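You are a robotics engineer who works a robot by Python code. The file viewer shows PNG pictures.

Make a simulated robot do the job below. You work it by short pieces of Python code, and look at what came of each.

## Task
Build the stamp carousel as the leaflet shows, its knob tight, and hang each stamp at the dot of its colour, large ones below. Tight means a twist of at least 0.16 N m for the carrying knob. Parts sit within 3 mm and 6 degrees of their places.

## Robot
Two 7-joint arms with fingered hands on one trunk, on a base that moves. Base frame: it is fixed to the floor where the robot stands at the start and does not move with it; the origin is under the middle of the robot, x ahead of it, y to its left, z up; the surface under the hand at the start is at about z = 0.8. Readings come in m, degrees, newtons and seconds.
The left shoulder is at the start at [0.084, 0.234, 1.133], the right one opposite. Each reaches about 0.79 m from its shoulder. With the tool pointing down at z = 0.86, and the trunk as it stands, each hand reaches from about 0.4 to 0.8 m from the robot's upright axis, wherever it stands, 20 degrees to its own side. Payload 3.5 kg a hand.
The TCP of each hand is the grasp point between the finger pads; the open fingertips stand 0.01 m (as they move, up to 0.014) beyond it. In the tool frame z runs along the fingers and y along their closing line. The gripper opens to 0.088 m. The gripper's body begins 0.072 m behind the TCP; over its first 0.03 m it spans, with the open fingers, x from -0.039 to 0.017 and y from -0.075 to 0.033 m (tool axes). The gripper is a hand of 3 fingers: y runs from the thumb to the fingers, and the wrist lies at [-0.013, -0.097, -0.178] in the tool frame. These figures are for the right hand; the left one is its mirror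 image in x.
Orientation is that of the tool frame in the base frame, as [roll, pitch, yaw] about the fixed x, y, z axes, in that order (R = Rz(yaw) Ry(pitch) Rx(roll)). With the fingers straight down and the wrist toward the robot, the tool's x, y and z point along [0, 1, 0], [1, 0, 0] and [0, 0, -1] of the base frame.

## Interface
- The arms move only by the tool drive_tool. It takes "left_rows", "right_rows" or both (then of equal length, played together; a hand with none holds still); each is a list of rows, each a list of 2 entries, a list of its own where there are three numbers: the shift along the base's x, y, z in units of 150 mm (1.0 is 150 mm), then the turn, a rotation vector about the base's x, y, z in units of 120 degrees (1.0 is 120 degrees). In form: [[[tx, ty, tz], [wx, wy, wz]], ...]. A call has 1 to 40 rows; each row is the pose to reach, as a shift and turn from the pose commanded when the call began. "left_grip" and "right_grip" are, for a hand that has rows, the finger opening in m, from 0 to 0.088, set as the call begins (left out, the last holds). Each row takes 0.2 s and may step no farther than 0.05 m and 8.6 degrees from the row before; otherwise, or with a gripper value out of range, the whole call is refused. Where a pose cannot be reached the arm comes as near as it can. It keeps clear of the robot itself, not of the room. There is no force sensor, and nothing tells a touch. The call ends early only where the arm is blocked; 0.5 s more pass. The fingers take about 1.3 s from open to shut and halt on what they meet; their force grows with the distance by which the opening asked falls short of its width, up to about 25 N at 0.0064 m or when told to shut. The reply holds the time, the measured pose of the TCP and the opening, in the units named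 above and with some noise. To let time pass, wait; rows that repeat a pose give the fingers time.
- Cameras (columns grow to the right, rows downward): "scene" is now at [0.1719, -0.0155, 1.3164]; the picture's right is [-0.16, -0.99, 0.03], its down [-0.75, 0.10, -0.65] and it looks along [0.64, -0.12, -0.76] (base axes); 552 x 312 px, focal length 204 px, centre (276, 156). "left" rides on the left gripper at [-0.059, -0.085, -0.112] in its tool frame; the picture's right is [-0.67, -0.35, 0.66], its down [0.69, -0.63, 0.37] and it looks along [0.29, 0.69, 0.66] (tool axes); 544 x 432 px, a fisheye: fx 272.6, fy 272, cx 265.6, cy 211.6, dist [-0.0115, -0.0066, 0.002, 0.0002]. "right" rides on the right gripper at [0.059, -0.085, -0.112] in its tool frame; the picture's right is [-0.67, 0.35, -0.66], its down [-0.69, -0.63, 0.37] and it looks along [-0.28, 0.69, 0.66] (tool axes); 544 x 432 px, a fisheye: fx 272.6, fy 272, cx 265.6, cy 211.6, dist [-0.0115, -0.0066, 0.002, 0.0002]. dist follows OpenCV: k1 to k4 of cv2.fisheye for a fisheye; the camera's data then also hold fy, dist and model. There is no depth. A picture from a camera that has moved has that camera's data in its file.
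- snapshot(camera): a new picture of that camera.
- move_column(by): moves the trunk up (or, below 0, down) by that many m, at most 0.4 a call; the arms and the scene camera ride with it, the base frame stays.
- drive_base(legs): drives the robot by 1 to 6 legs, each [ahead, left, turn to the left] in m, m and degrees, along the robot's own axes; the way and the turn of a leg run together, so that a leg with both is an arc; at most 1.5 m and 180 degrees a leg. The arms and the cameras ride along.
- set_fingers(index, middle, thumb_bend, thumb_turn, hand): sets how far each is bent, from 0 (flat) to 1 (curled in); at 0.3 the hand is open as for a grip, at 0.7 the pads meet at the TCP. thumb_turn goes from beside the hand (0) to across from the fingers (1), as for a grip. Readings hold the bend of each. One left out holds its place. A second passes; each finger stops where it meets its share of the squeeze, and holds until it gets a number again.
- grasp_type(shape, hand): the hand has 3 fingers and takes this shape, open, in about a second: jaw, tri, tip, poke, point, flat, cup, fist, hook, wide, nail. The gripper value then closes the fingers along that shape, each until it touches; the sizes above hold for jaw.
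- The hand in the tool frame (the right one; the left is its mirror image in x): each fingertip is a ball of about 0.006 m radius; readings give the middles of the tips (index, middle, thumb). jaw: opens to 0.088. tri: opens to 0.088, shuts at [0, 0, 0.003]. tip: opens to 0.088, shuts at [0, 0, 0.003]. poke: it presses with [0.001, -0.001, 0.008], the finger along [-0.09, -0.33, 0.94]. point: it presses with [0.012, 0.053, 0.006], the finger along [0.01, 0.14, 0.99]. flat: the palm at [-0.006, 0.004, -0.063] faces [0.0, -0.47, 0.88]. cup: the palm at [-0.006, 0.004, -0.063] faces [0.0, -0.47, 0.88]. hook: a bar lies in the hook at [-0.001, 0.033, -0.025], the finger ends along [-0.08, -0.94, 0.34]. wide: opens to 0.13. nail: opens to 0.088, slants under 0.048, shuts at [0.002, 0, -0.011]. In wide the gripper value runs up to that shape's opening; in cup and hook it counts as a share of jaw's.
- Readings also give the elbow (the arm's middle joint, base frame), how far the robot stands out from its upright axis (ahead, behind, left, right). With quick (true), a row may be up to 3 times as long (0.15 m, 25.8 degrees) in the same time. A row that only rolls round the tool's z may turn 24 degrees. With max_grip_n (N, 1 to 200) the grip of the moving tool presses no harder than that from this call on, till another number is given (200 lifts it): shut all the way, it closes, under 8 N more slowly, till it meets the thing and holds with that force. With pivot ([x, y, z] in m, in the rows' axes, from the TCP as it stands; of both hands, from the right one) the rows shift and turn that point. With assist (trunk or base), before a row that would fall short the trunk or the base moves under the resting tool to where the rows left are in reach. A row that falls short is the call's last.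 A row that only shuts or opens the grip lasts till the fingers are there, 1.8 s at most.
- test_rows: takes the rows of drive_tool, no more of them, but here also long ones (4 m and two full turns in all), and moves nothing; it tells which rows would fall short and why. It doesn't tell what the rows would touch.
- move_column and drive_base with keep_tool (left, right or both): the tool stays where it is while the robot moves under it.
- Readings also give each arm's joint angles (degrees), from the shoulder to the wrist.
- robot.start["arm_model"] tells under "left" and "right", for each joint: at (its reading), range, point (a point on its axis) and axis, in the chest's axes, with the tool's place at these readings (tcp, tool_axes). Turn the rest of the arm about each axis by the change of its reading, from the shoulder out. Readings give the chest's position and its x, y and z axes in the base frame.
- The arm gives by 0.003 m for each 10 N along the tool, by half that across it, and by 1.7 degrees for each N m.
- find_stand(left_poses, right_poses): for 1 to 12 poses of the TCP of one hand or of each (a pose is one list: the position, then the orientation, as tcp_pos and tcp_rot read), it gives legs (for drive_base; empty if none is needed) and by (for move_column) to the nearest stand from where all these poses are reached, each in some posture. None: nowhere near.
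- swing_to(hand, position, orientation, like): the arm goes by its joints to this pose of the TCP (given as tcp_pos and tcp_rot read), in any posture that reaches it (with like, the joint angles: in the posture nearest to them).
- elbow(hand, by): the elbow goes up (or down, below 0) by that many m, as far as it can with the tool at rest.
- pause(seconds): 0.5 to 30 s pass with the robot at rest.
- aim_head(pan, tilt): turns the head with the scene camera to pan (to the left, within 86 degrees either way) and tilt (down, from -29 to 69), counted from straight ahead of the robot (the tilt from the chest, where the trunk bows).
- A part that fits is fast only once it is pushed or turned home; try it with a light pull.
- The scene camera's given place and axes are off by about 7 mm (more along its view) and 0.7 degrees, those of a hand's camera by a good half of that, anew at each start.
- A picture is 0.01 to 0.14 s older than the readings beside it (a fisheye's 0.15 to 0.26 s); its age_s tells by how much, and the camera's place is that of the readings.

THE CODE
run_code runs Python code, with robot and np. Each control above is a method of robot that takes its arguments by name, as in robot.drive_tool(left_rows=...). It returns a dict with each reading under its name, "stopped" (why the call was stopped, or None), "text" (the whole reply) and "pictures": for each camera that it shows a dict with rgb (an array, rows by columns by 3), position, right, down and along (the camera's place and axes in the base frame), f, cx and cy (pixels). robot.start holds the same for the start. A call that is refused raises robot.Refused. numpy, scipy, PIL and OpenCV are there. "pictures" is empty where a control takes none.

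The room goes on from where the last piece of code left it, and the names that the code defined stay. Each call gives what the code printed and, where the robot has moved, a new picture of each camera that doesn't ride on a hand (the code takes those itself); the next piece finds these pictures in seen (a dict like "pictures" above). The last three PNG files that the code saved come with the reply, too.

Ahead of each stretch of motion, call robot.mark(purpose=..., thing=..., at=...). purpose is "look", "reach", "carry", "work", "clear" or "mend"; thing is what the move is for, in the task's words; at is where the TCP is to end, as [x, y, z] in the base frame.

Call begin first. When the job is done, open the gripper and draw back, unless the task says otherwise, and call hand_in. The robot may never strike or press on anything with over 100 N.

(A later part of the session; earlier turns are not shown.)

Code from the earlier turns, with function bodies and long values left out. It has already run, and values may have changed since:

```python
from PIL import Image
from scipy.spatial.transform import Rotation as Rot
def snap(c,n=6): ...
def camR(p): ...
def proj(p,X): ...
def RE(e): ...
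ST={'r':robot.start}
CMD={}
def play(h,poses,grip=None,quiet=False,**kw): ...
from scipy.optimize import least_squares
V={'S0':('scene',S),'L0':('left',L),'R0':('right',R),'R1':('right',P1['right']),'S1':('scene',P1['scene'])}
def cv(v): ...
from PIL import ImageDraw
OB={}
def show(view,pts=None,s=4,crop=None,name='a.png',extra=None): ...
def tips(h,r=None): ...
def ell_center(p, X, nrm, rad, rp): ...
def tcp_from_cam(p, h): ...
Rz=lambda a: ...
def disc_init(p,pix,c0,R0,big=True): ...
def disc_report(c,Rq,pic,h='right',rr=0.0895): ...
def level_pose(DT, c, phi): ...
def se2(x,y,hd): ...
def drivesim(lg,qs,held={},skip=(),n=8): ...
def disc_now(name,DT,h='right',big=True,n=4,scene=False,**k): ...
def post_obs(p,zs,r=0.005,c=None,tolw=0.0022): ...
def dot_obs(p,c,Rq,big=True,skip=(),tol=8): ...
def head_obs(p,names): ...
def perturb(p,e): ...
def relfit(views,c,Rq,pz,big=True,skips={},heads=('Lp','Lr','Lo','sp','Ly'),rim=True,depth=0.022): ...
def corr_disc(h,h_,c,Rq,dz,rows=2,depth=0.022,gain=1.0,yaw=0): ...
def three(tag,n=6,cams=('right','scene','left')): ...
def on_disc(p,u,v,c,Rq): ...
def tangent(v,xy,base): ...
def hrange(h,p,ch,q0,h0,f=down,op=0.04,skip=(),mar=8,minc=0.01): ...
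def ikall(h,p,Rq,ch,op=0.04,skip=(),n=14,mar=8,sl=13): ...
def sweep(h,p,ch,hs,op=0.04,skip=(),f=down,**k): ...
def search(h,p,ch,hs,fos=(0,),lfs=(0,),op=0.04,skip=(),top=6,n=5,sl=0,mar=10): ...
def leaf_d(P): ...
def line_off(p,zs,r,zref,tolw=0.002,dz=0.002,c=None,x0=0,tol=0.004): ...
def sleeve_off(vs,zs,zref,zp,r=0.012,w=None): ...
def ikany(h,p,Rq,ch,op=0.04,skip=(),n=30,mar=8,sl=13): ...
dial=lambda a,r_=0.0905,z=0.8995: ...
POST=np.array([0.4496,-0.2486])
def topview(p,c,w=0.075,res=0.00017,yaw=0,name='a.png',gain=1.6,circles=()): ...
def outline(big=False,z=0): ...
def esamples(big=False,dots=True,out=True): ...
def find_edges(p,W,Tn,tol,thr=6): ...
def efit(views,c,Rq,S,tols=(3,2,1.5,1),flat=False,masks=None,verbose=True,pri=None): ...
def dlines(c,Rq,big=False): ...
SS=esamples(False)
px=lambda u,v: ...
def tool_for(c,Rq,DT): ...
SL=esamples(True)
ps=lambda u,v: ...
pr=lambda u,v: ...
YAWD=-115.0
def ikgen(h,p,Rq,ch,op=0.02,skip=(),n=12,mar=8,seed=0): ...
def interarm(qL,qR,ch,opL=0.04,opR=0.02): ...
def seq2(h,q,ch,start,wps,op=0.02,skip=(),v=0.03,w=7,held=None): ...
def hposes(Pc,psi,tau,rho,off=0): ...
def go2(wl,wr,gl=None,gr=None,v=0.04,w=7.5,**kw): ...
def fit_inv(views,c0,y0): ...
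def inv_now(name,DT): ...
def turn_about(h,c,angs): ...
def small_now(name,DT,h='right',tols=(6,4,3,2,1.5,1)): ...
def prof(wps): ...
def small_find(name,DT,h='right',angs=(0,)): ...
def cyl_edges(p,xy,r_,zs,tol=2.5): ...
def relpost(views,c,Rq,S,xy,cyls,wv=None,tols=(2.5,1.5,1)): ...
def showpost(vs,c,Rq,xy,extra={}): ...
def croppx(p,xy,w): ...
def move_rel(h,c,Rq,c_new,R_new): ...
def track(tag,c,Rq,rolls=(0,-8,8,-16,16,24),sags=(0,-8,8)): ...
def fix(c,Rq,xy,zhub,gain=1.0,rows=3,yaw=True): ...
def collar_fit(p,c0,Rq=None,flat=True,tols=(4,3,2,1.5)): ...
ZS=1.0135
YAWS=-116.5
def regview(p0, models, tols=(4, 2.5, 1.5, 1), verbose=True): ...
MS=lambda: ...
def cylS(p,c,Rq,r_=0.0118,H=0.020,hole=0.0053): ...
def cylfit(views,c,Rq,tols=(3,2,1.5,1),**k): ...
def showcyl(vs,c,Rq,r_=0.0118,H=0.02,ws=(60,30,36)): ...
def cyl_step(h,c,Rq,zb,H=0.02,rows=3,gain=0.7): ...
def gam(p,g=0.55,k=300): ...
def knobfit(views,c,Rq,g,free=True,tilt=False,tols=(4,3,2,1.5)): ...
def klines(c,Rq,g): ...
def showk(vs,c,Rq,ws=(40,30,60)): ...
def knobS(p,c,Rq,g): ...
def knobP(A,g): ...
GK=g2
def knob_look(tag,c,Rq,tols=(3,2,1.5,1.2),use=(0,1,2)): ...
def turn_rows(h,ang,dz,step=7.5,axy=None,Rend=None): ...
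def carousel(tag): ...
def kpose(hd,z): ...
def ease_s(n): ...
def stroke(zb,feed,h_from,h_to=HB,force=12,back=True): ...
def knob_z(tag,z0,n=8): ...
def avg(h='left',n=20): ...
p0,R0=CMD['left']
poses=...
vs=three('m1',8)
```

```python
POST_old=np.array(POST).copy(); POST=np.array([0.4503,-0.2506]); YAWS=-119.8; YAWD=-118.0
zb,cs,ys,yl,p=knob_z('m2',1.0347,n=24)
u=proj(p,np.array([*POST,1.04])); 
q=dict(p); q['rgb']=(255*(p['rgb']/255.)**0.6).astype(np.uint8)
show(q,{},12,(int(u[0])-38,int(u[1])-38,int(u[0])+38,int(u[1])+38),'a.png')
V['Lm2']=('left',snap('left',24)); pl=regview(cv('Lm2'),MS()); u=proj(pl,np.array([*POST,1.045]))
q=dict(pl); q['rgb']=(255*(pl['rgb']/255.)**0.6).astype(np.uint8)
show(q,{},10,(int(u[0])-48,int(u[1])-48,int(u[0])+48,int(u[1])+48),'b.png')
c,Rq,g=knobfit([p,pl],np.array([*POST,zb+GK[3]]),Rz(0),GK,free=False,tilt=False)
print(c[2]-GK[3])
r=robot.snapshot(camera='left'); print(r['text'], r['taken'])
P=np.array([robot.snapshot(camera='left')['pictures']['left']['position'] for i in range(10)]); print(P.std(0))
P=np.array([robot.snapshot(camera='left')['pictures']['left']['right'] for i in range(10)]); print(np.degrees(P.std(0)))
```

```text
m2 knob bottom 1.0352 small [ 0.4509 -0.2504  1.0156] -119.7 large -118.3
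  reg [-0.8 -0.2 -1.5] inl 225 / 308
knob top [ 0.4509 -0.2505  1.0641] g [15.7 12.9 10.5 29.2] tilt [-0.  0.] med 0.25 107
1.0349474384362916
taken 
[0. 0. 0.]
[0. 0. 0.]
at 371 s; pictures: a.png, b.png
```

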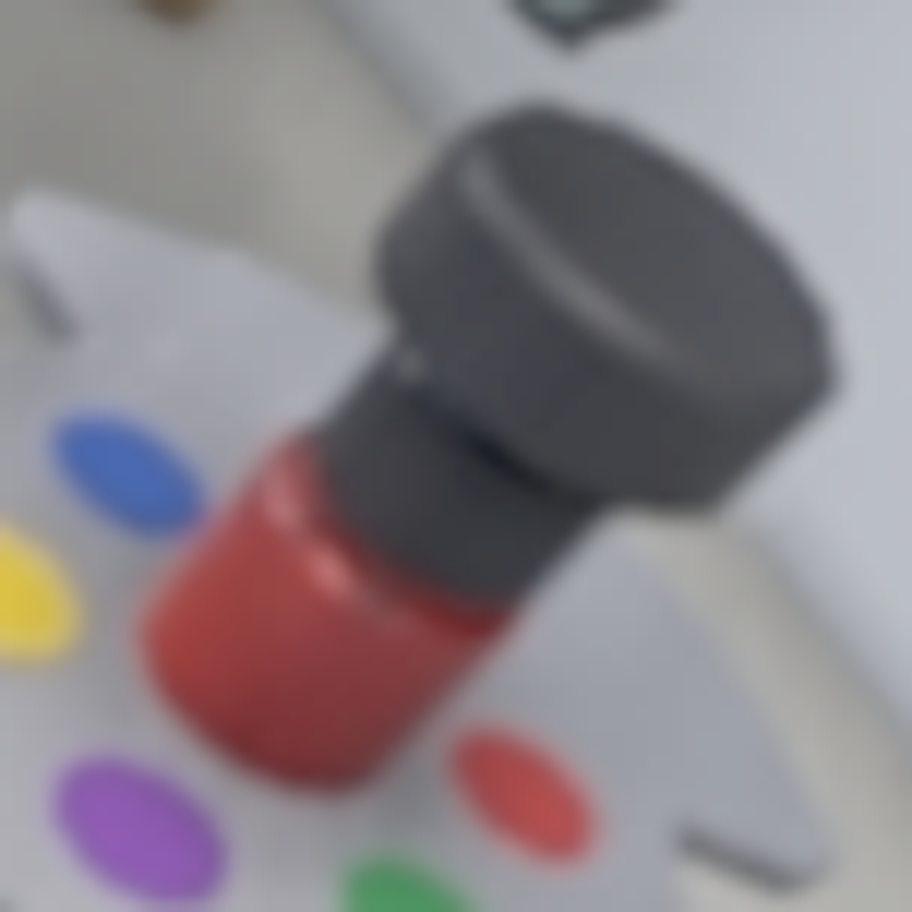

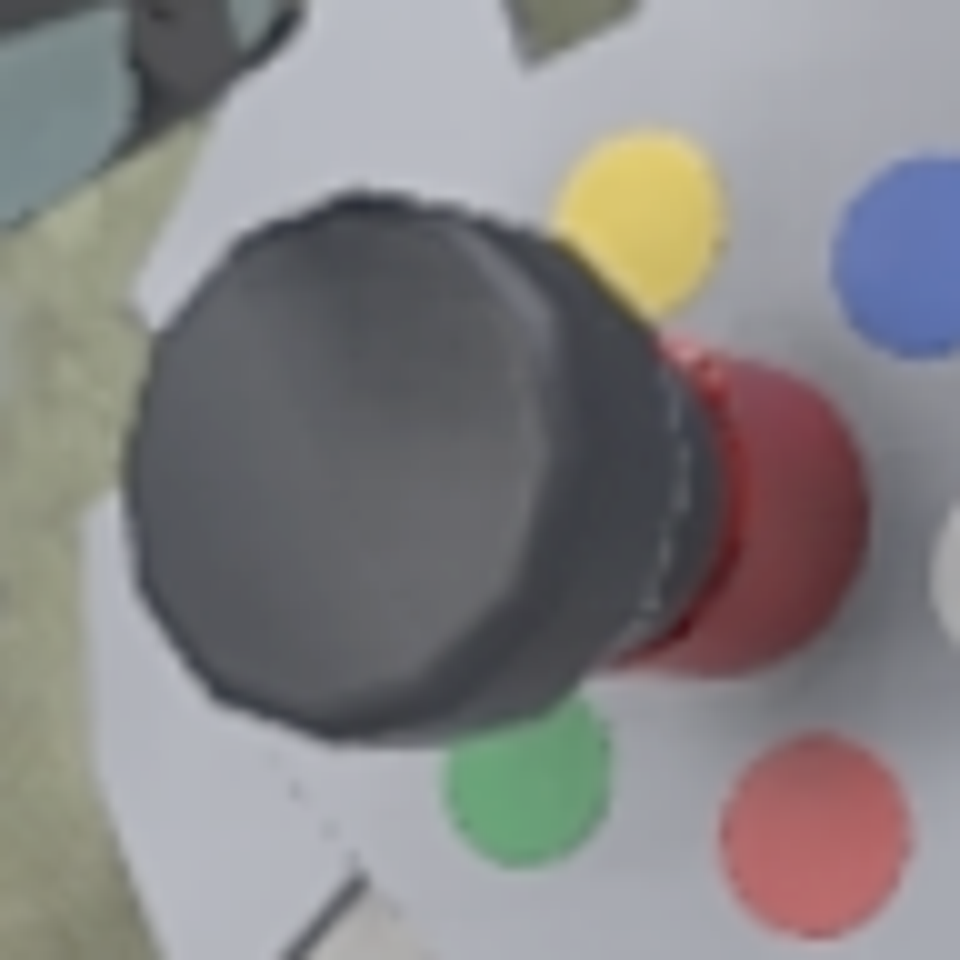

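```python
AXY=(0.4510,-0.2504)
robot.mark(purpose='reach',thing='knob',at=[*AXY,1.0625])
p0,R0=CMD['left']
pA,RA=kpose(-226,1.084)
play('left',[((p0+pA)/2,RA),(pA,RA)],grip=0.05,quiet=True)
H0=-110; n=9
p0,R0=CMD['left']
poses=[(p0,R0*Rot.from_euler('z',-(H0+226)*t,degrees=True)) for t in ease_s(n)]
pB,RB=kpose(H0,1.0625)
poses+=[(p0+(pB-p0)*t,RB) for t in (0.35,0.8,1,1)]
play('left',poses)
print(ST['r']['left_fingertips'])
vs=three('m3',12)
for k,p in zip('RSL',vs): show(p,{},2,None,'m3'+k+'.png')
pl=regview(vs[2],MS()); pr=regview(vs[0],MS())
c,Rq,g=knobfit([pl,pr],np.array([*POST,1.0641]),Rz(0),GK,free=False,tilt=False)
r=ST['r']; Rt=RE(r['left_tcp_rot']); sh=pl['position']-vs[2]['position']
print('knob in tool frame',np.round(Rt.inv().apply(c-sh-np.array(r['left_tcp_pos']))*1000,1))
```

```text
left t 374.2 [0.4483, -0.2506, 1.063] [179.9, -0.1, -20.1] open 0.0494 J [68.4, 81.7, -60.8, 137.8, 82.5, -76.0, 81.4] elb [0.7565, -0.0452, 1.2623]
  err mm [-1.8  0.9  0.5] deg 0.17
[[-0.0052, 0.0307, 0.0036], [0.0085, 0.0312, 0.0039], [0.0018, -0.0316, 0.003]]
  reg [-0.4  0.6  0.9] inl 177 / 308
  reg [-0.5 -0.3 -2.1] inl 206 / 308
knob top [ 0.4503 -0.2504  1.0643] g [15.7 12.9 10.5 29.2] tilt [-0. -0.] med 0.21 117
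knob in tool frame [ 2.4 -0.4 -0.5]
at 374 s; pictures: scene, m3R.png, m3S.png, m3L.png
```

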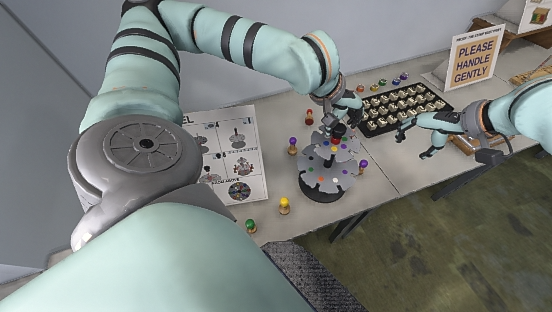

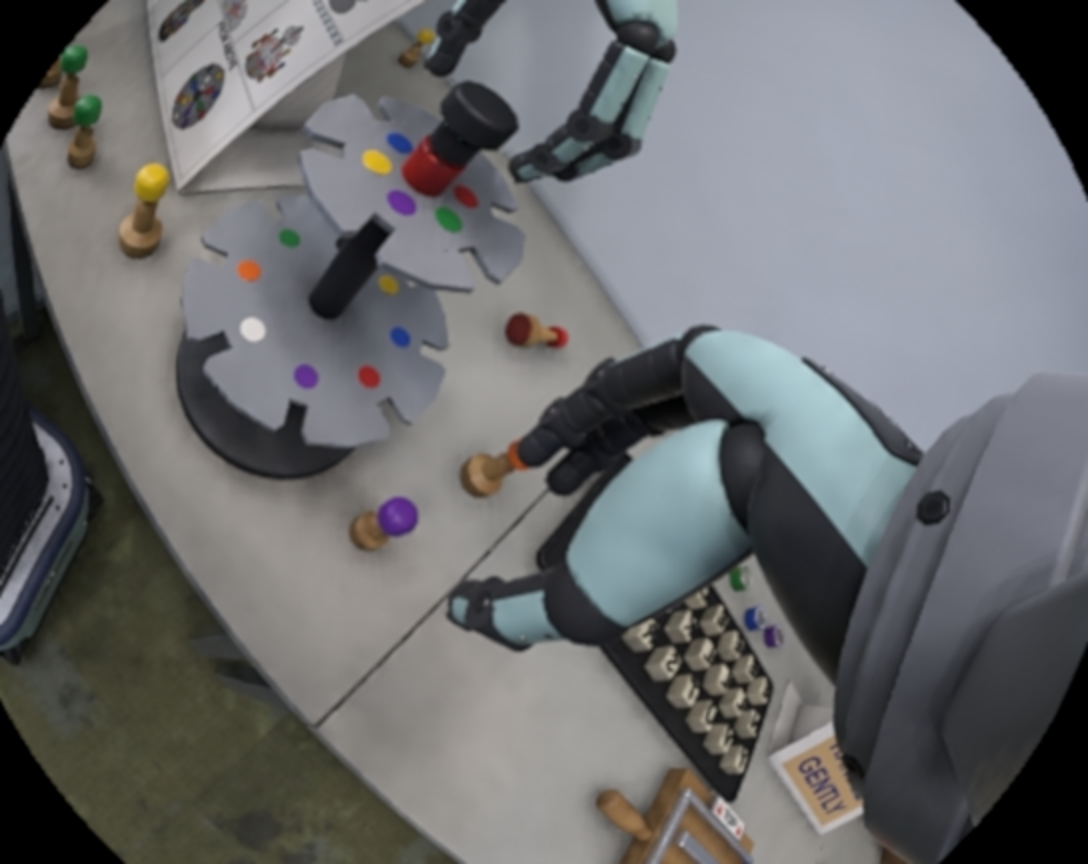

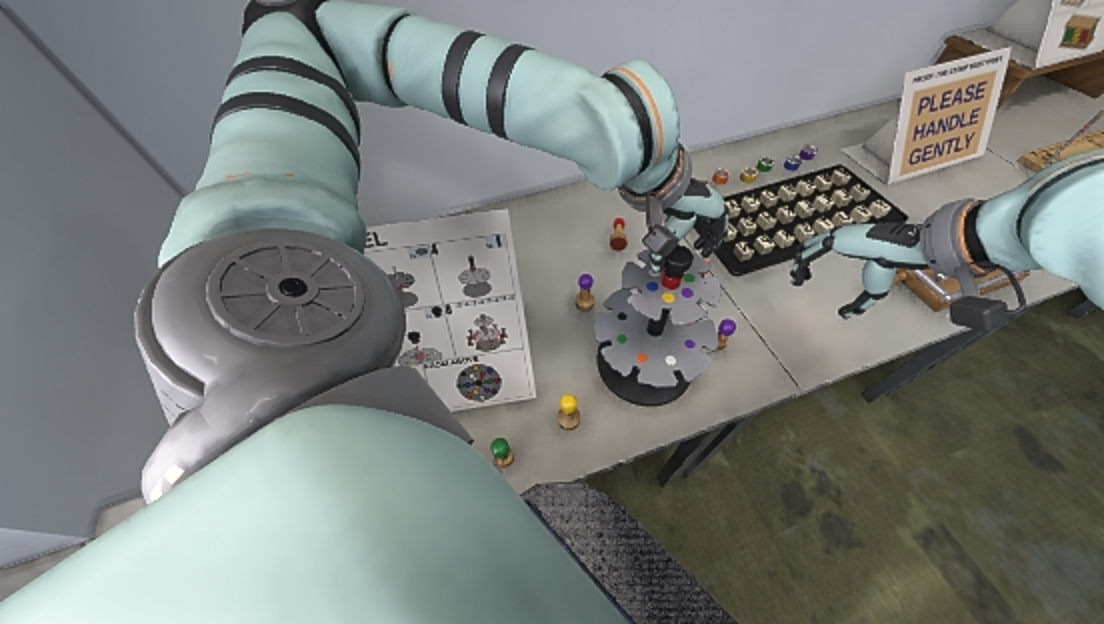

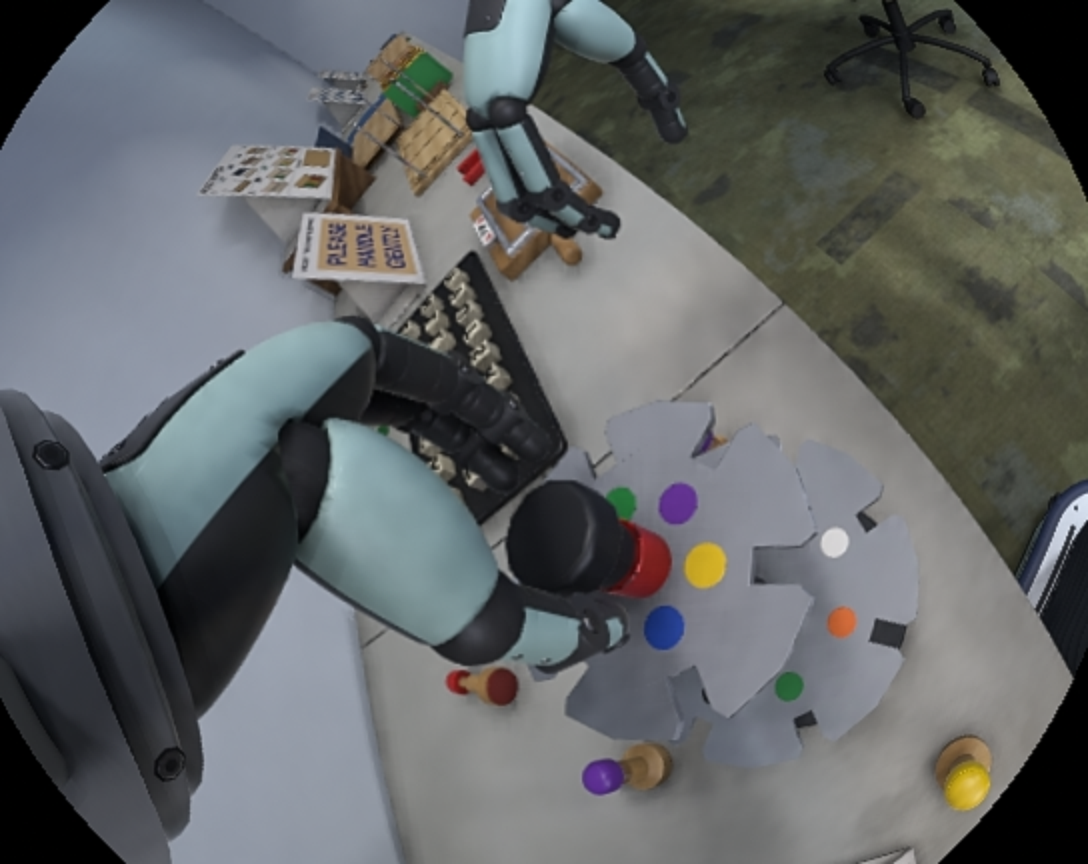

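```python
import cv2
robot.mark(purpose='work',thing='knob, tighten',at=[*AXY,1.0625])
AXY=(0.4510+0.0016,-0.2504-0.0006)
play('left',[kpose(H0,1.0625)],quiet=True)
r=play('left',[kpose(H0,1.0625)],grip=0.0,max_grip_n=16)
print(r['left_fingertips'],r['left_bend'])
vs=three('t0',12)
for k,p in zip('RL',[vs[0],vs[2]]): show(p,{},2,None,'m3'+k+'.png')
a=efit(vs[:1],np.array([*POST,ZS+0.002]),Rz(YAWS),SS)
a=efit([cv('Rm3')],np.array([*POST,ZS+0.002]),Rz(YAWS),SS)
```

```text
left t 376.5 [0.451, -0.2514, 1.0614] [179.8, -0.1, -20.1] open 0.0236 J [68.1, 82.0, -60.7, 137.7, 82.4, -75.5, 80.9] elb [0.7559, -0.0429, 1.2606]
  err mm [-0.7  0.7 -1.1] deg 0.25
[[-0.0063, 0.0167, 0.0035], [0.0103, 0.0167, 0.0039], [0.0006, -0.0213, 0.0021]] [0.6, 0.6, 0.56, 1.0]
efit [ 0.4506 -0.2505  1.0159] normal [0.3 0.2] yaw -119.8 n 250 inl 192 med 0.24
efit [ 0.4504 -0.2503  1.0159] normal [0.2 0.2] yaw -119.8 n 253 inl 195 med 0.22
at 377 s; pictures: scene, m3R.png, m3L.png
```

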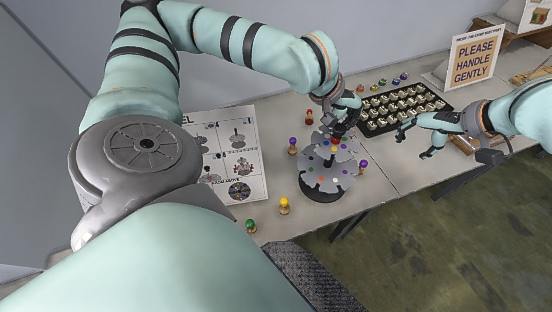

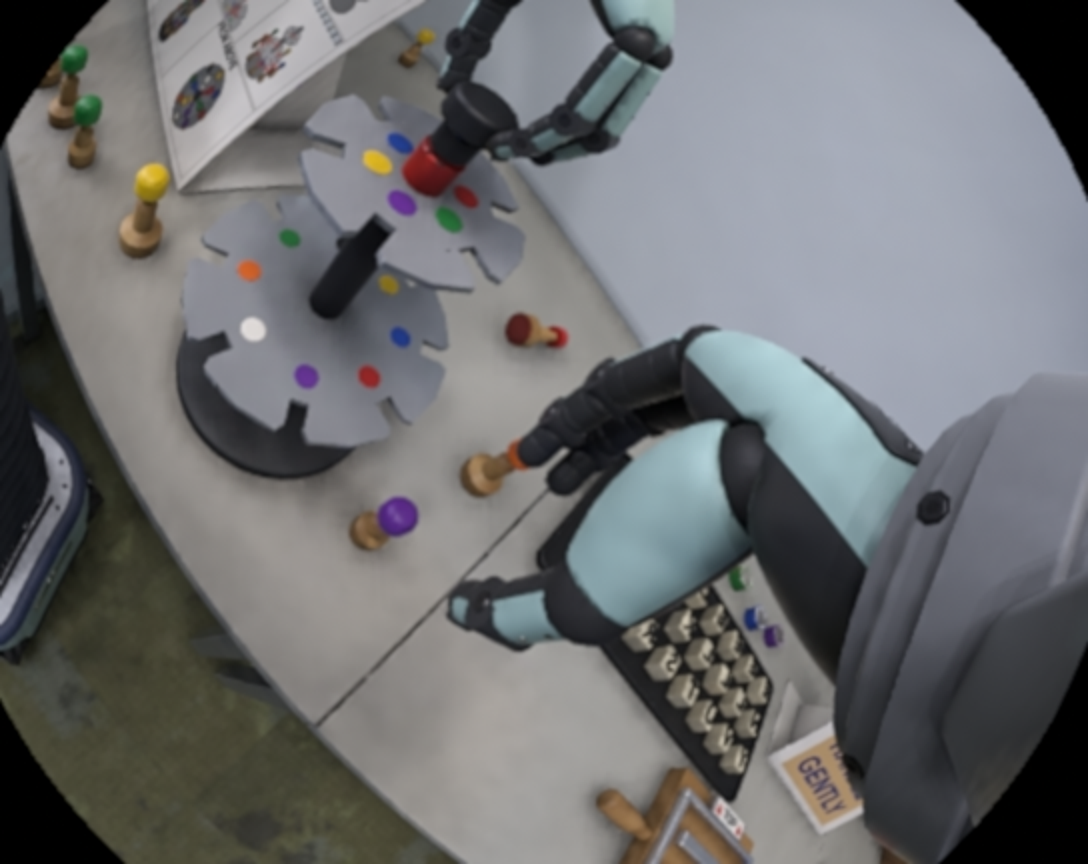

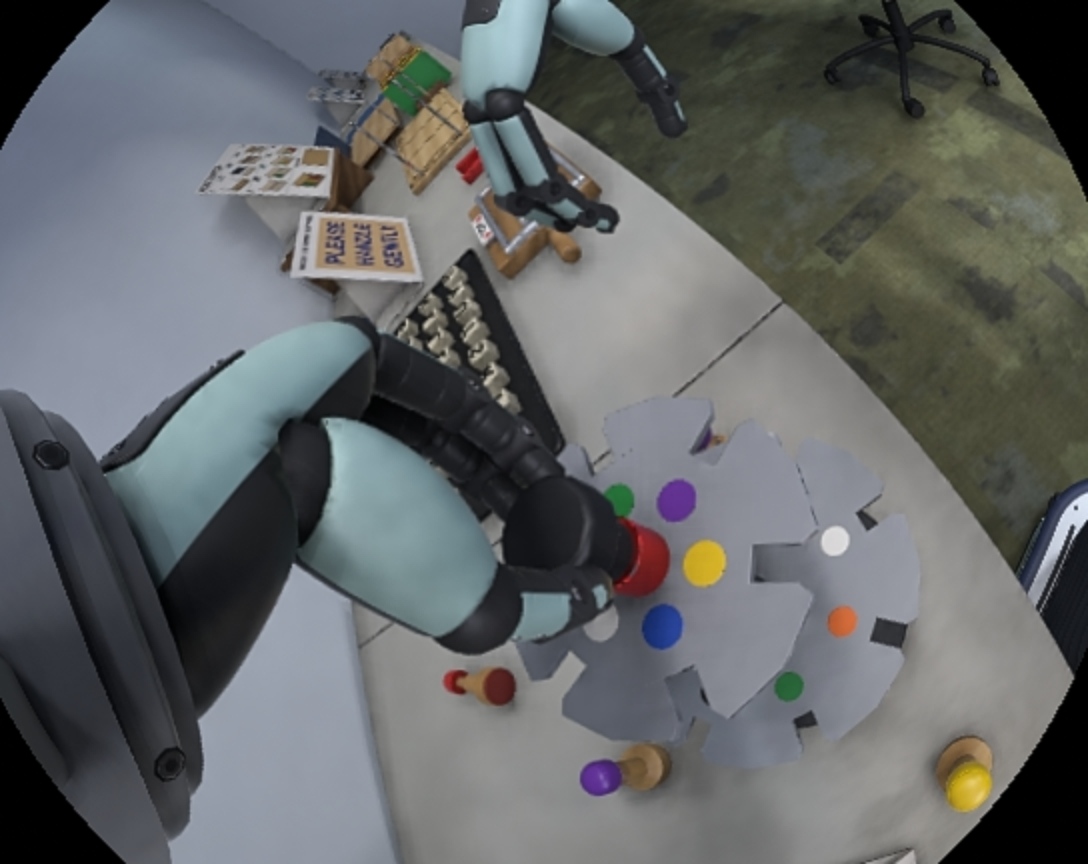

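```python
def rays(p,U):
    U=np.asarray(U,float); x=(U[...,0]-p['cx'])/p['f']; y=(U[...,1]-p['cy'])/p['fy']; td=np.hypot(x,y); k=p['dist']; t=td.copy()
    for i in range(10): t=td/(1+k[0]*t**2+k[1]*t**4+k[2]*t**6+k[3]*t**8)
    s=np.sin(t)/np.maximum(td,1e-9); return np.stack([x*s,y*s,np.cos(t)],-1)@camR(p).T
Nn_=np.array([0.907,-0.421])
def scenepts(p,U):
    d=rays(p,U); o=p['position']; dz=np.minimum(d[...,2],-0.05)
    X=o+d*((0.81-o[2])/dz)[...,None]; F=o+d*((0.0-o[2])/dz)[...,None]
    return np.where(((X[...,:2]@Nn_)<0.36)[...,None],F,X)
def campose(pa,pb,mask):
    H,W=pa['rgb'].shape[:2]; G=np.stack(np.meshgrid(np.arange(W),np.arange(H)),-1).astype(float); X=scenepts(pa,G)
    ga=cv2.cvtColor(pa['rgb'],cv2.COLOR_RGB2GRAY); gb=cv2.cvtColor(pb['rgb'],cv2.COLOR_RGB2GRAY)
    nrm=lambda g:np.clip(128+60*(g-cv2.GaussianBlur(g,(0,0),5))/np.sqrt(cv2.GaussianBlur((g-cv2.GaussianBlur(g,(0,0),5))**2,(0,0),8)+9),0,255).astype(np.uint8)
    p=dict(pb); A=nrm(ga.astype(np.float32))
    for it in range(3):
        M=proj(p,X).astype(np.float32); B=nrm(cv2.remap(gb.astype(np.float32),M[...,0],M[...,1],cv2.INTER_CUBIC))
        m=(mask&(cv2.remap(mask.astype(np.uint8),M[...,0],M[...,1],cv2.INTER_NEAREST)>0)).astype(np.uint8)
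        f0=cv2.goodFeaturesToTrack(ga,400,0.002,5,mask=cv2.erode(m,np.ones((11,11))))
        f1,st,er=cv2.calcOpticalFlowPyrLK(A,B,f0,None,winSize=(17,17),maxLevel=1); ok=st[:,0]>0; f0=f0[ok,0].astype(float); f1=f1[ok,0].astype(float)
        X0=scenepts(pa,f0); Ub=proj(p,scenepts(pa,f1))
        def mk(x):
            q=dict(p); Rr=Rot.from_rotvec(x[3:]); q['position']=p['position']+x[:3]
            for k in ('right','down','along'): q[k]=Rr.apply(p[k])
            return q
        s=least_squares(lambda x:((proj(mk(x),X0)-Ub)/0.1).ravel(),np.zeros(6),loss='cauchy',x_scale=[.001]*3+[.003]*3); p=mk(s.x)
    dR=Rot.from_matrix(camR(p)@np.linalg.inv(camR(pa)))
    return p,dR.as_rotvec(degrees=True),len(f0),np.median(np.abs(s.fun))*.1
mk_=np.zeros((432,544),np.uint8)
cv2.fillPoly(mk_,[np.array([(60,60),(150,15),(400,10),(480,60),(530,150),(530,235),(480,250),(420,200),(290,185),(270,205),(215,155),(130,145),(70,130)]),np.array([(200,335),(340,385),(470,360),(500,370),(470,425),(200,425)])],1)
MK=mk_>0
print(campose(cv('Lm3'),cv('Lt0'),MK)[1:])
HD=H0
def turn(dh,tag,rows=2,**kw):
    global HD
    ps=[kpose(HD+dh*(i+1)/rows,1.0625) for i in range(rows)]; HD+=dh
    r=play('left',ps+[ps[-1]]*2,quiet=True,**kw); vs=three(tag,12,('right','left'))
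    p,rv,n,med=campose(cv('Lt0'),vs[1],MK)
    a=efit(vs[:1],np.array([*POST,ZS+0.002]),Rz(YAWS),SS,verbose=False); b=efit(vs[:1],np.array([*POST,0.904]),Rz(YAWD),SL,verbose=False); yw=lambda R_:np.degrees(np.arctan2(*R_.apply([1,0,0])[[1,0]]))
    print(tag,'cmd',HD-H0,'true',np.round(rv,2),n,round(med,2),'read',r['left_tcp_rot'],'tips',r['left_fingertips'],r['left_bend'],'small',np.round(a[0],4),'%.1f large %.1f'%(yw(a[1]),yw(b[1])))
    q=dict(vs[1]); q['rgb']=(255*(q['rgb']/255.)**0.6).astype(np.uint8); show(q,{},8,(225,210,345,330),tag+'.png')
    return p
q=dict(cv('Lt0')); q['rgb']=(255*(q['rgb']/255.)**0.6).astype(np.uint8); show(q,{},8,(225,210,345,330),'t0.png')
p1=turn(-10,'t1')
```

```text
(array([ 0.143 ,  0.1019, -0.0012]), 400, np.float64(0.14302548295660245))
t1 cmd -10 true [ 0.1   0.12 -9.64] 400 0.33 read [-180.0, 0.0, -29.8] tips [[-0.0063, 0.0167, 0.0035], [0.0103, 0.0167, 0.0039], [-0.0017, -0.0213, 0.0032]] [0.6, 0.61, 0.57, 1.0] small [ 0.4507 -0.2504  1.0158] -119.7 large -118.1
at 378 s; pictures: scene, t0.png, t1.png
```

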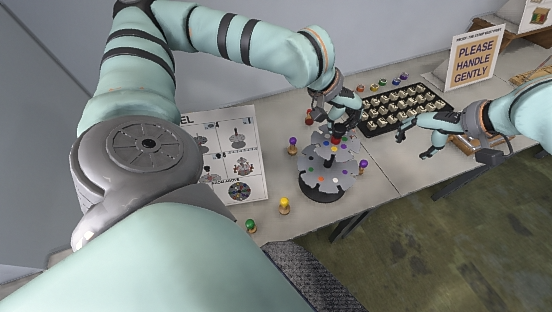

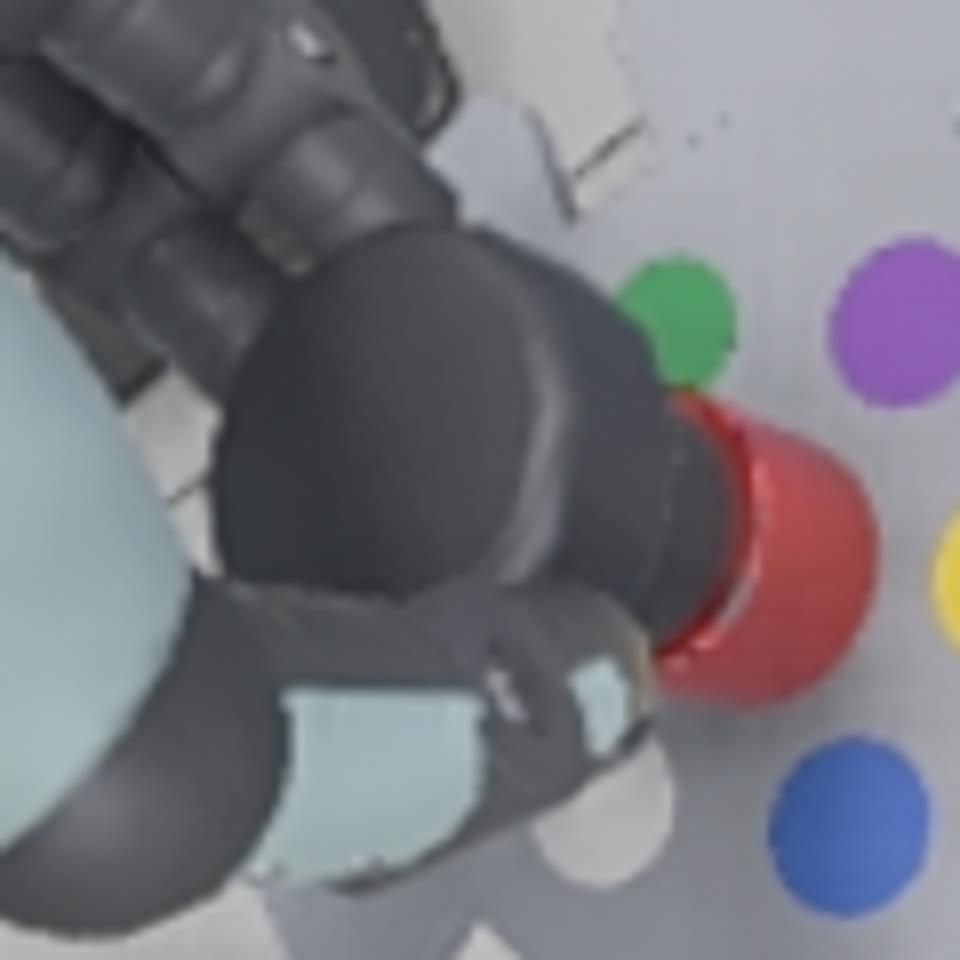

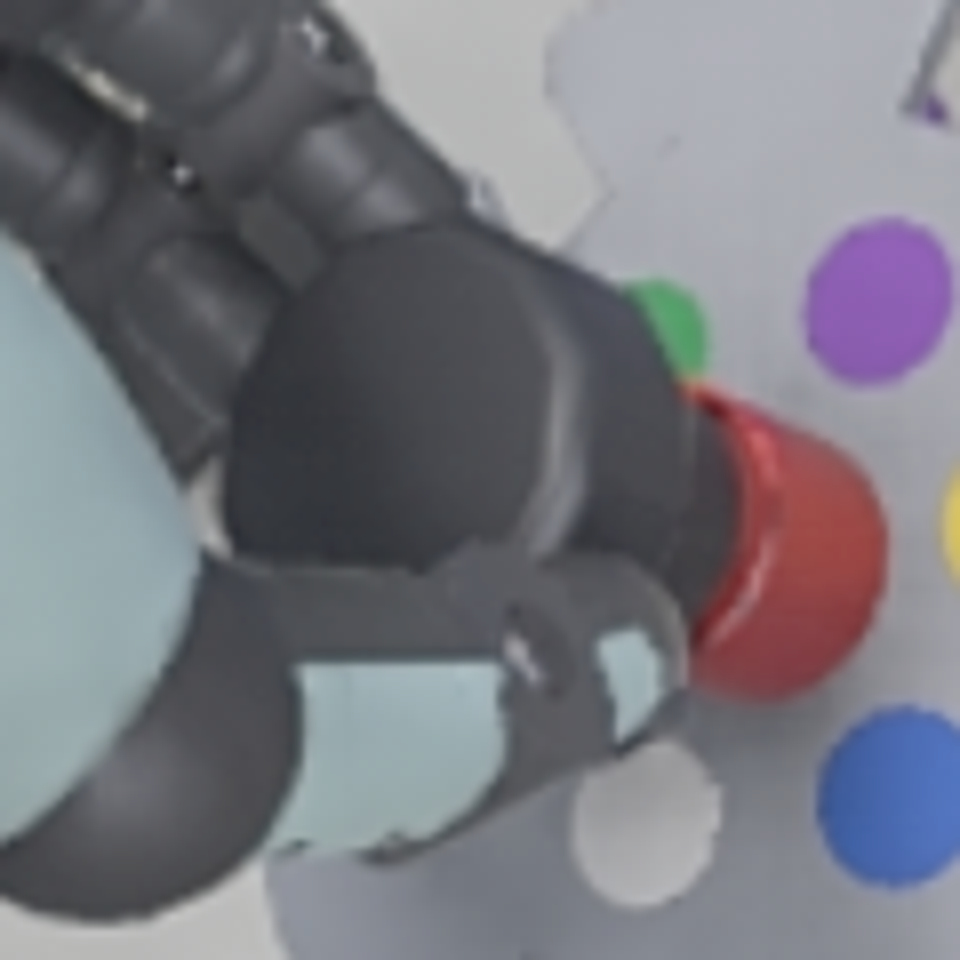

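```python
p2=turn(-6,'t2',rows=1)
# facet phase of the knob's head from the right camera (still), for t0,t1,t2
def knobcrop(tag):
    p=cv('R'+tag); u=proj(p,np.array([*POST,1.05])).astype(int); im=p['rgb'][u[1]-32:u[1]+32,u[0]-32:u[0]+32]
    return cv2.resize((255*(im/255.)**0.6).astype(np.uint8),None,fx=7,fy=7,interpolation=cv2.INTER_CUBIC)
Image.fromarray(np.hstack([knobcrop(t) for t in ('t0','t1','t2')])).save('a.png')
```

```text
t2 cmd -16 true [  0.22   0.14 -14.96] 399 0.21 read [-179.9, 0.1, -35.1] tips [[-0.0063, 0.0167, 0.0035], [0.009, 0.0162, 0.0036], [-0.0028, -0.0207, 0.003]] [0.6, 0.61, 0.57, 1.0] small [ 0.4503 -0.2506  1.0158] -119.9 large -118.3
at 379 s; pictures: scene, t2.png, a.png
```

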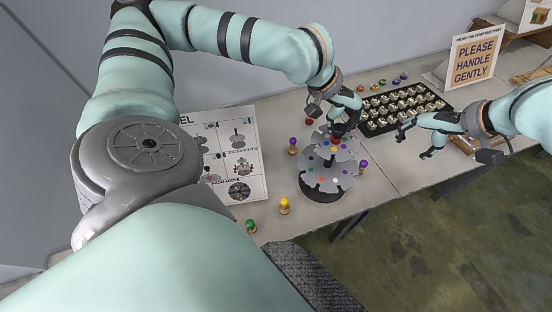

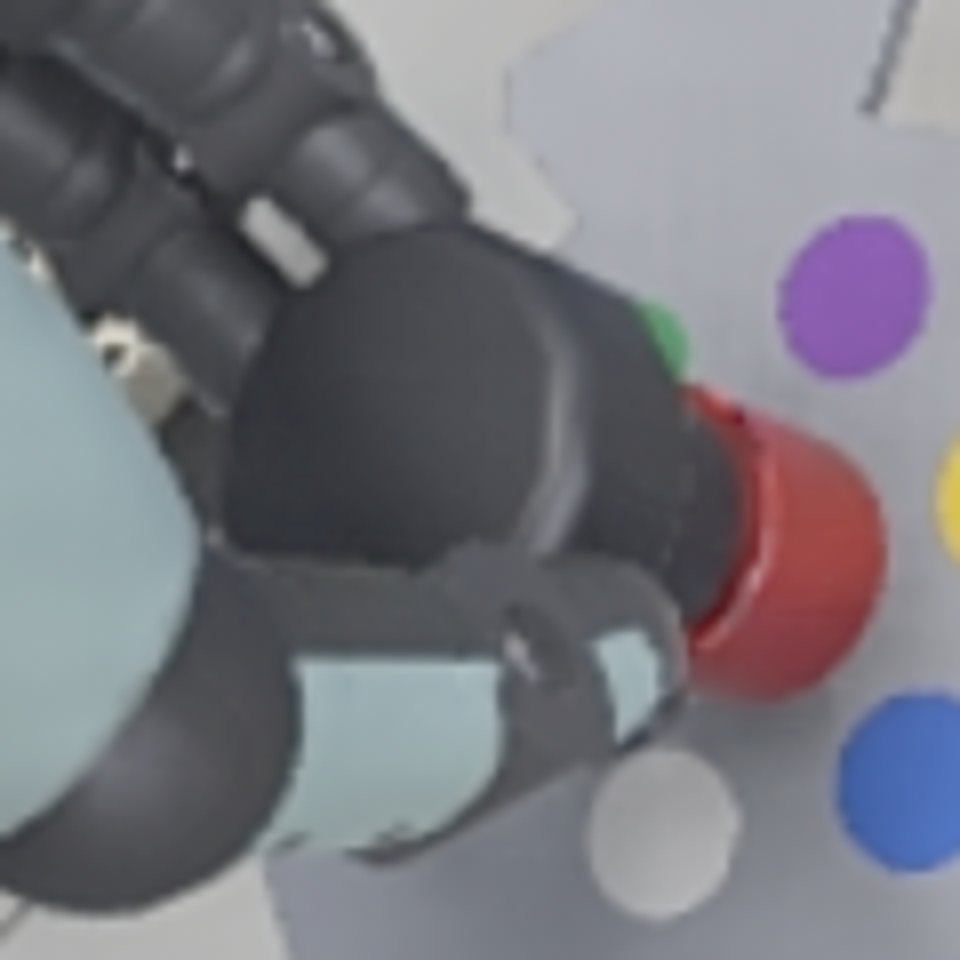

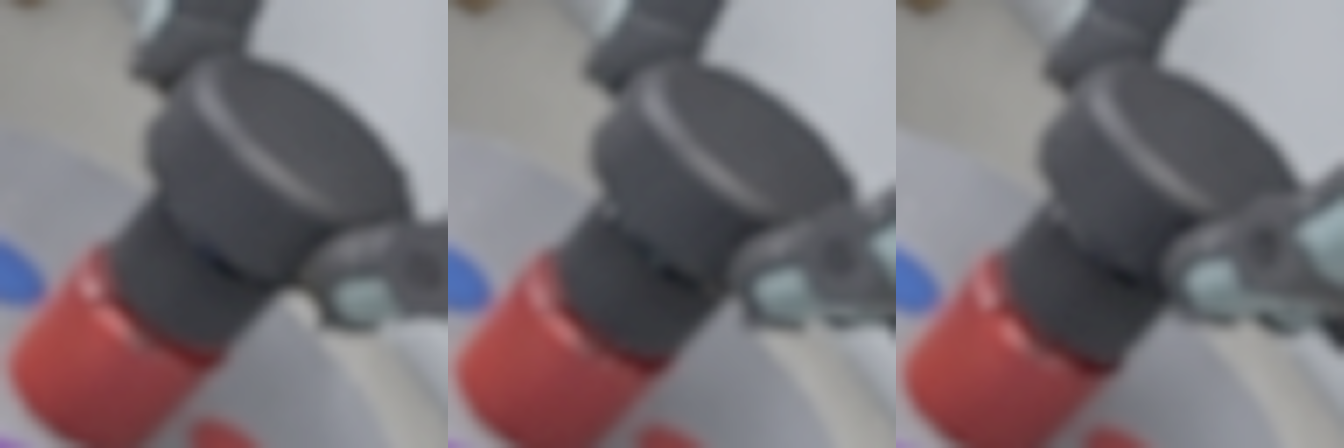

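```python
p3=turn(-16,'t3',rows=2)
print(ST['r']['left_joint angles'],ST['r']['left_tcp_pos'],CMD['left'][0])
Image.fromarray(np.hstack([knobcrop(t) for t in ('t1','t2','t3')])).save('a.png')
```

```text
t3 cmd -32 true [ -0.16   0.46 -31.6 ] 347 0.07 read [179.5, 0.3, -51.8] tips [[-0.006, 0.0159, 0.0035], [0.009, 0.0162, 0.0036], [-0.0028, -0.0207, 0.003]] [0.62, 0.6, 0.57, 0.99] small [ 0.4486 -0.2518  1.0181] -119.8 large -118.3
[63.6, 84.7, -57.1, 129.0, 102.6, -57.0, 25.1] [0.4481, -0.2502, 1.064] [ 0.4513 -0.2514  1.0625]
at 380 s; pictures: scene, t3.png, a.png
```

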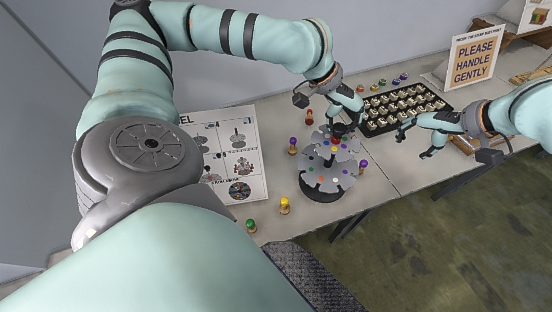

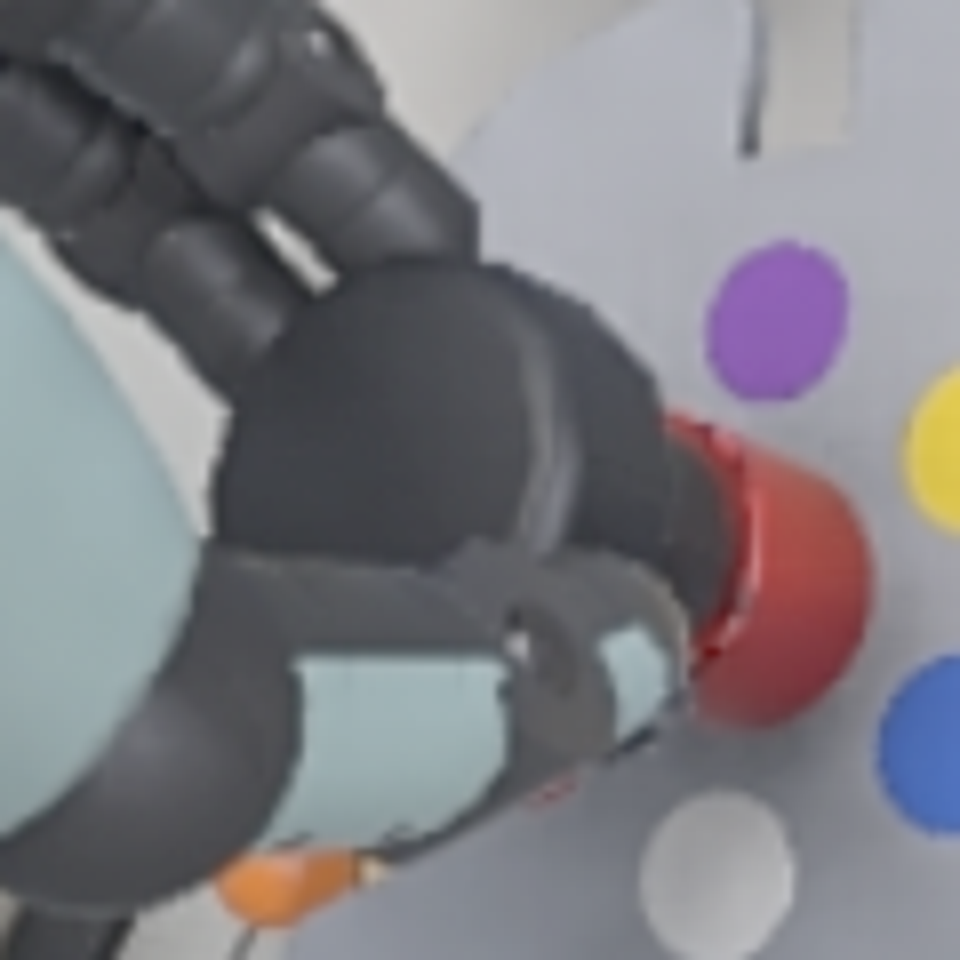

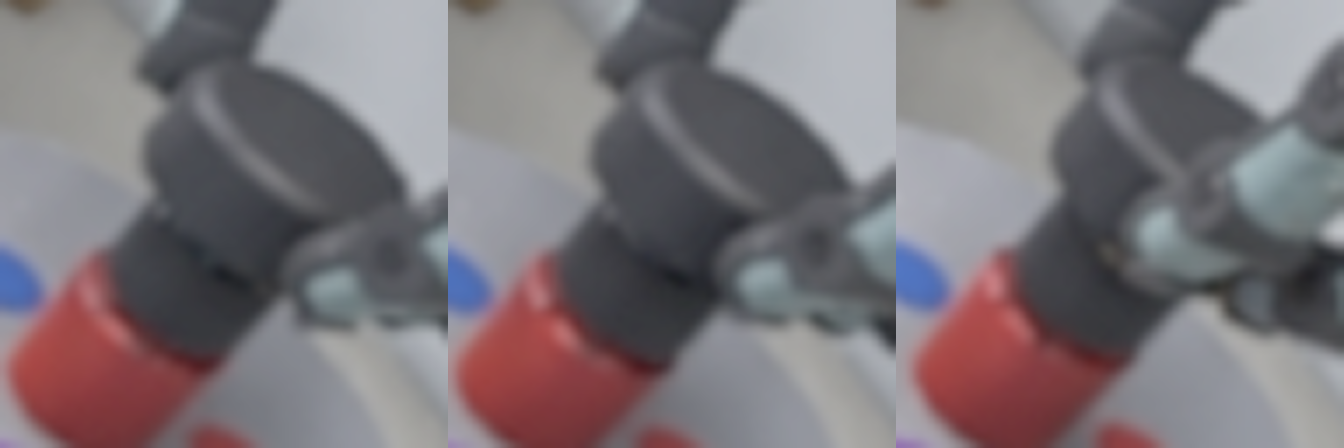

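```python
from scipy.ndimage import map_coordinates
def unwrap(p,c,z,rr=np.linspace(0.012,0.020,65),az=np.arange(0,360,1.)):
    A,Rr=np.meshgrid(np.radians(az),rr); X=np.stack([c[0]+Rr*np.cos(A),c[1]+Rr*np.sin(A),np.full(A.shape,z)],-1); U=proj(p,X)
    return np.stack([map_coordinates(p['rgb'][...,k].astype(float),[U[...,1],U[...,0]],order=3) for k in range(3)],-1)
rowsI=[]
for t in ('Lm2','Lm3','Lt0','Lt1','Lt2','Lt3'):
    p=regview(cv(t),MS(),verbose=False)
    c,_,_=knobfit([p],np.array([*POST,1.0642]),Rz(0),GK,free=False,tilt=False,tols=(2,1.5)) if False else (np.array([*POST,1.0642]),0,0)
    I=unwrap(p,c,1.0637); I=np.clip(I,0,255); I=(255*np.clip(I/140.,0,1)**0.6).astype(np.uint8)
    rowsI.append(cv2.resize(I,None,fx=4,fy=2.5,interpolation=cv2.INTER_CUBIC)); rowsI.append(np.full((4,1440,3),255,np.uint8))
im=Image.fromarray(np.vstack(rowsI)); d=ImageDraw.Draw(im)
for a_ in range(0,360,30): d.line([a_*4,0,a_*4,im.height],fill=(255,255,0)); d.text((a_*4+3,2),str(a_),fill=(255,0,0))
im.save('a.png')
Image.fromarray(np.hstack([cv2.resize((255*(cv(t)['rgb'][235:295,245:315]/255.)**0.45).astype(np.uint8),None,fx=7,fy=7,interpolation=cv2.INTER_CUBIC) for t in ('Lt1','Lt2','Lt3')])).save('b.png')
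```

```text
at 380 s; pictures: a.png, b.png
```

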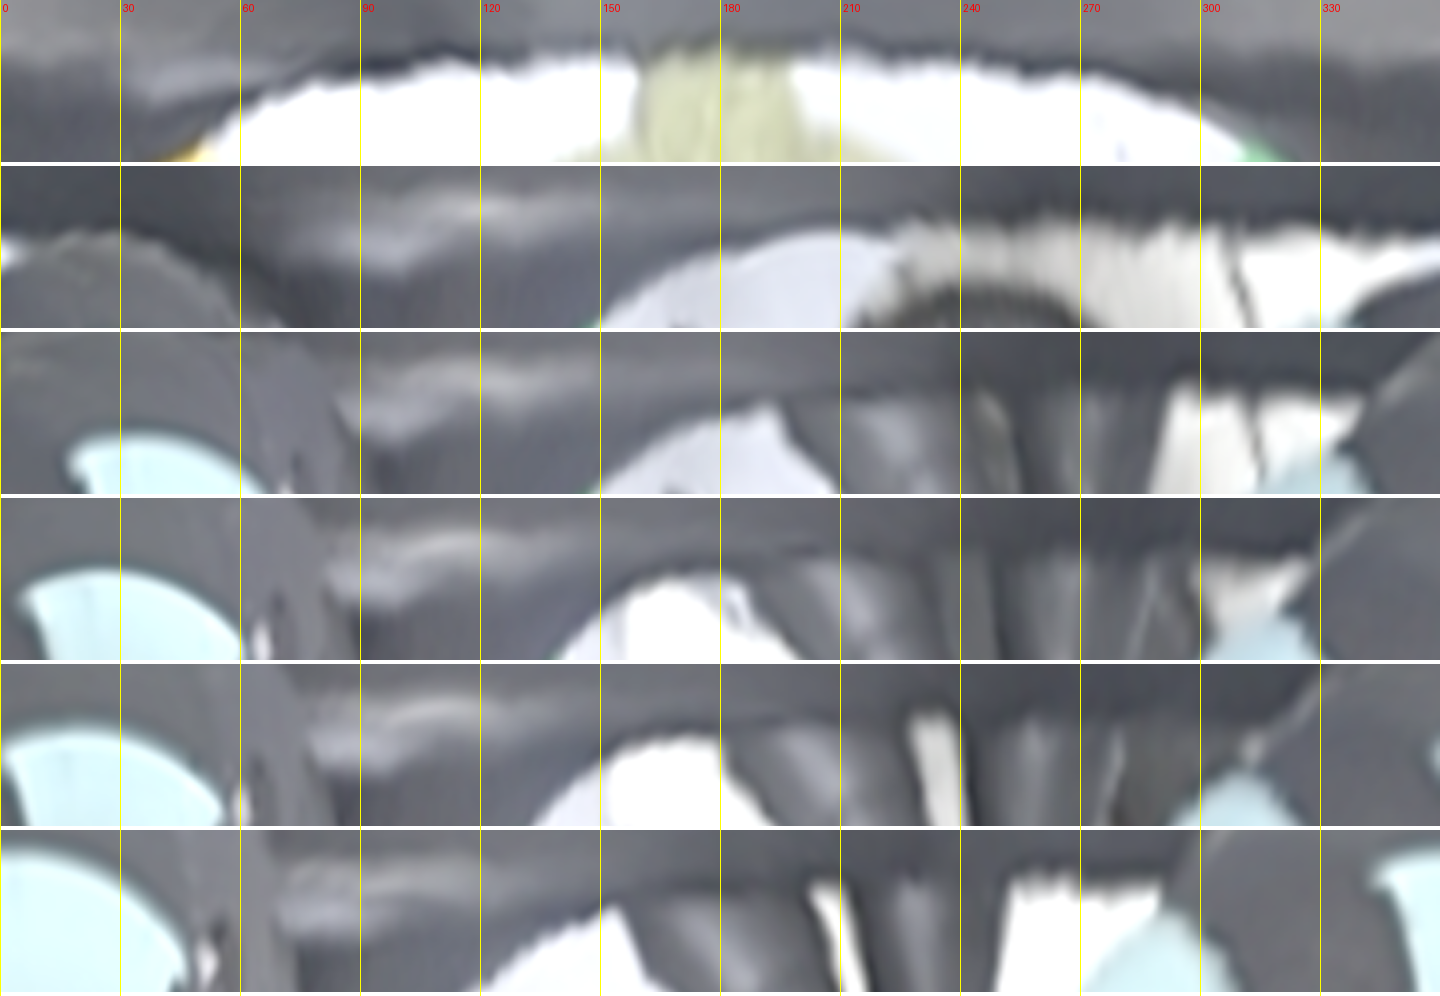

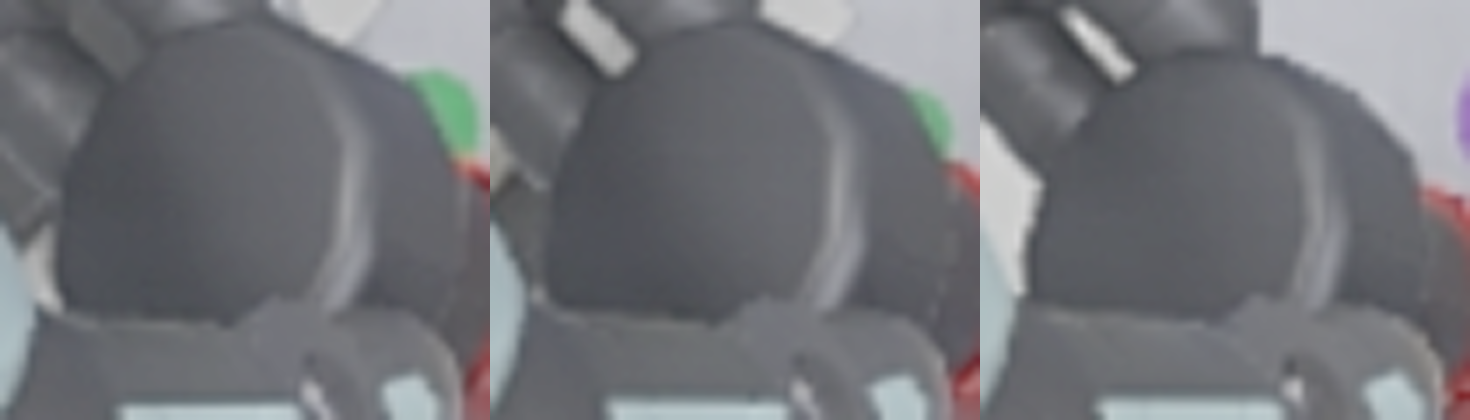

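```python
print(list(V.keys())[-110:]); print(OB['post'],OB['col'])
print(robot.start['arm_model']['left'] if False else '')
```

```text
['Rm6', 'Sm6', 'Lm6', 'Rm7', 'Sm7', 'Lm7', 'Rm8', 'Lm8', 'Rm9', 'Rm10', 'Rm11', 'Sm11', 'Lm11', 'Rn0', 'Sn0', 'Ln0', 'Rn1', 'Sn1', 'Ln1', 'Rn2', 'Sn2', 'Ln2', 'Rn3', 'Sn3', 'Ln3', 'Rn4', 'Sn4', 'Ln4', 'Rn5', 'Sn5', 'Ln5', 'Rn6', 'Sn6', 'Ln6', 'Rn7', 'Sn7', 'Ln7', 'Rn8', 'Sn8', 'Ln8', 'Rn9', 'Sn9', 'Ln9', 'Rk2', 'Sk2', 'Lk2', 'Rk3', 'Sk3', 'Lk3', 'Rk4', 'Sk4', 'Lk4', 'Rk5', 'Sk5', 'Lk5', 'Rk6', 'Sk6', 'Lk6', 'Rk7', 'Sk7', 'Lk7', 'Lkn0', 'Lkn1', 'Lkn2', 'Lkn3', 'Rkn4', 'Skn4', 'Lkn4', 'Rkn5', 'Skn5', 'Lkn5', 'Rkn6', 'Skn6', 'Lkn6', 'Rkn7', 'Skn7', 'Lkn7', 'Rkn8', 'Skn8', 'Lkn8', 'Rkn9', 'Skn9', 'Lkn9', 'Rkn10', 'Skn10', 'Lkn10', 'Rkz0', 'Rkz1', 'Rkz2', 'Rkz3', 'Rkz4', 'Rkz5', 'Rkz6', 'Rkz7', 'Rkz8', 'Rkx0', 'Skx0', 'Lkx0', 'Rm2', 'Rm3', 'Sm3', 'Rt0', 'St0', 'Lt0', 'Rt1', 'Lt1', 'Rt2', 'Lt2', 'Rt3', 'Lt3']
(array([ 0.4494, -0.2489]), 0.005, 0.8, 1.047) (array([ 0.4496, -0.2486]), 0.012, 1.0, 1.034)
at 380 s; pictures: none, as the robot has not moved
```

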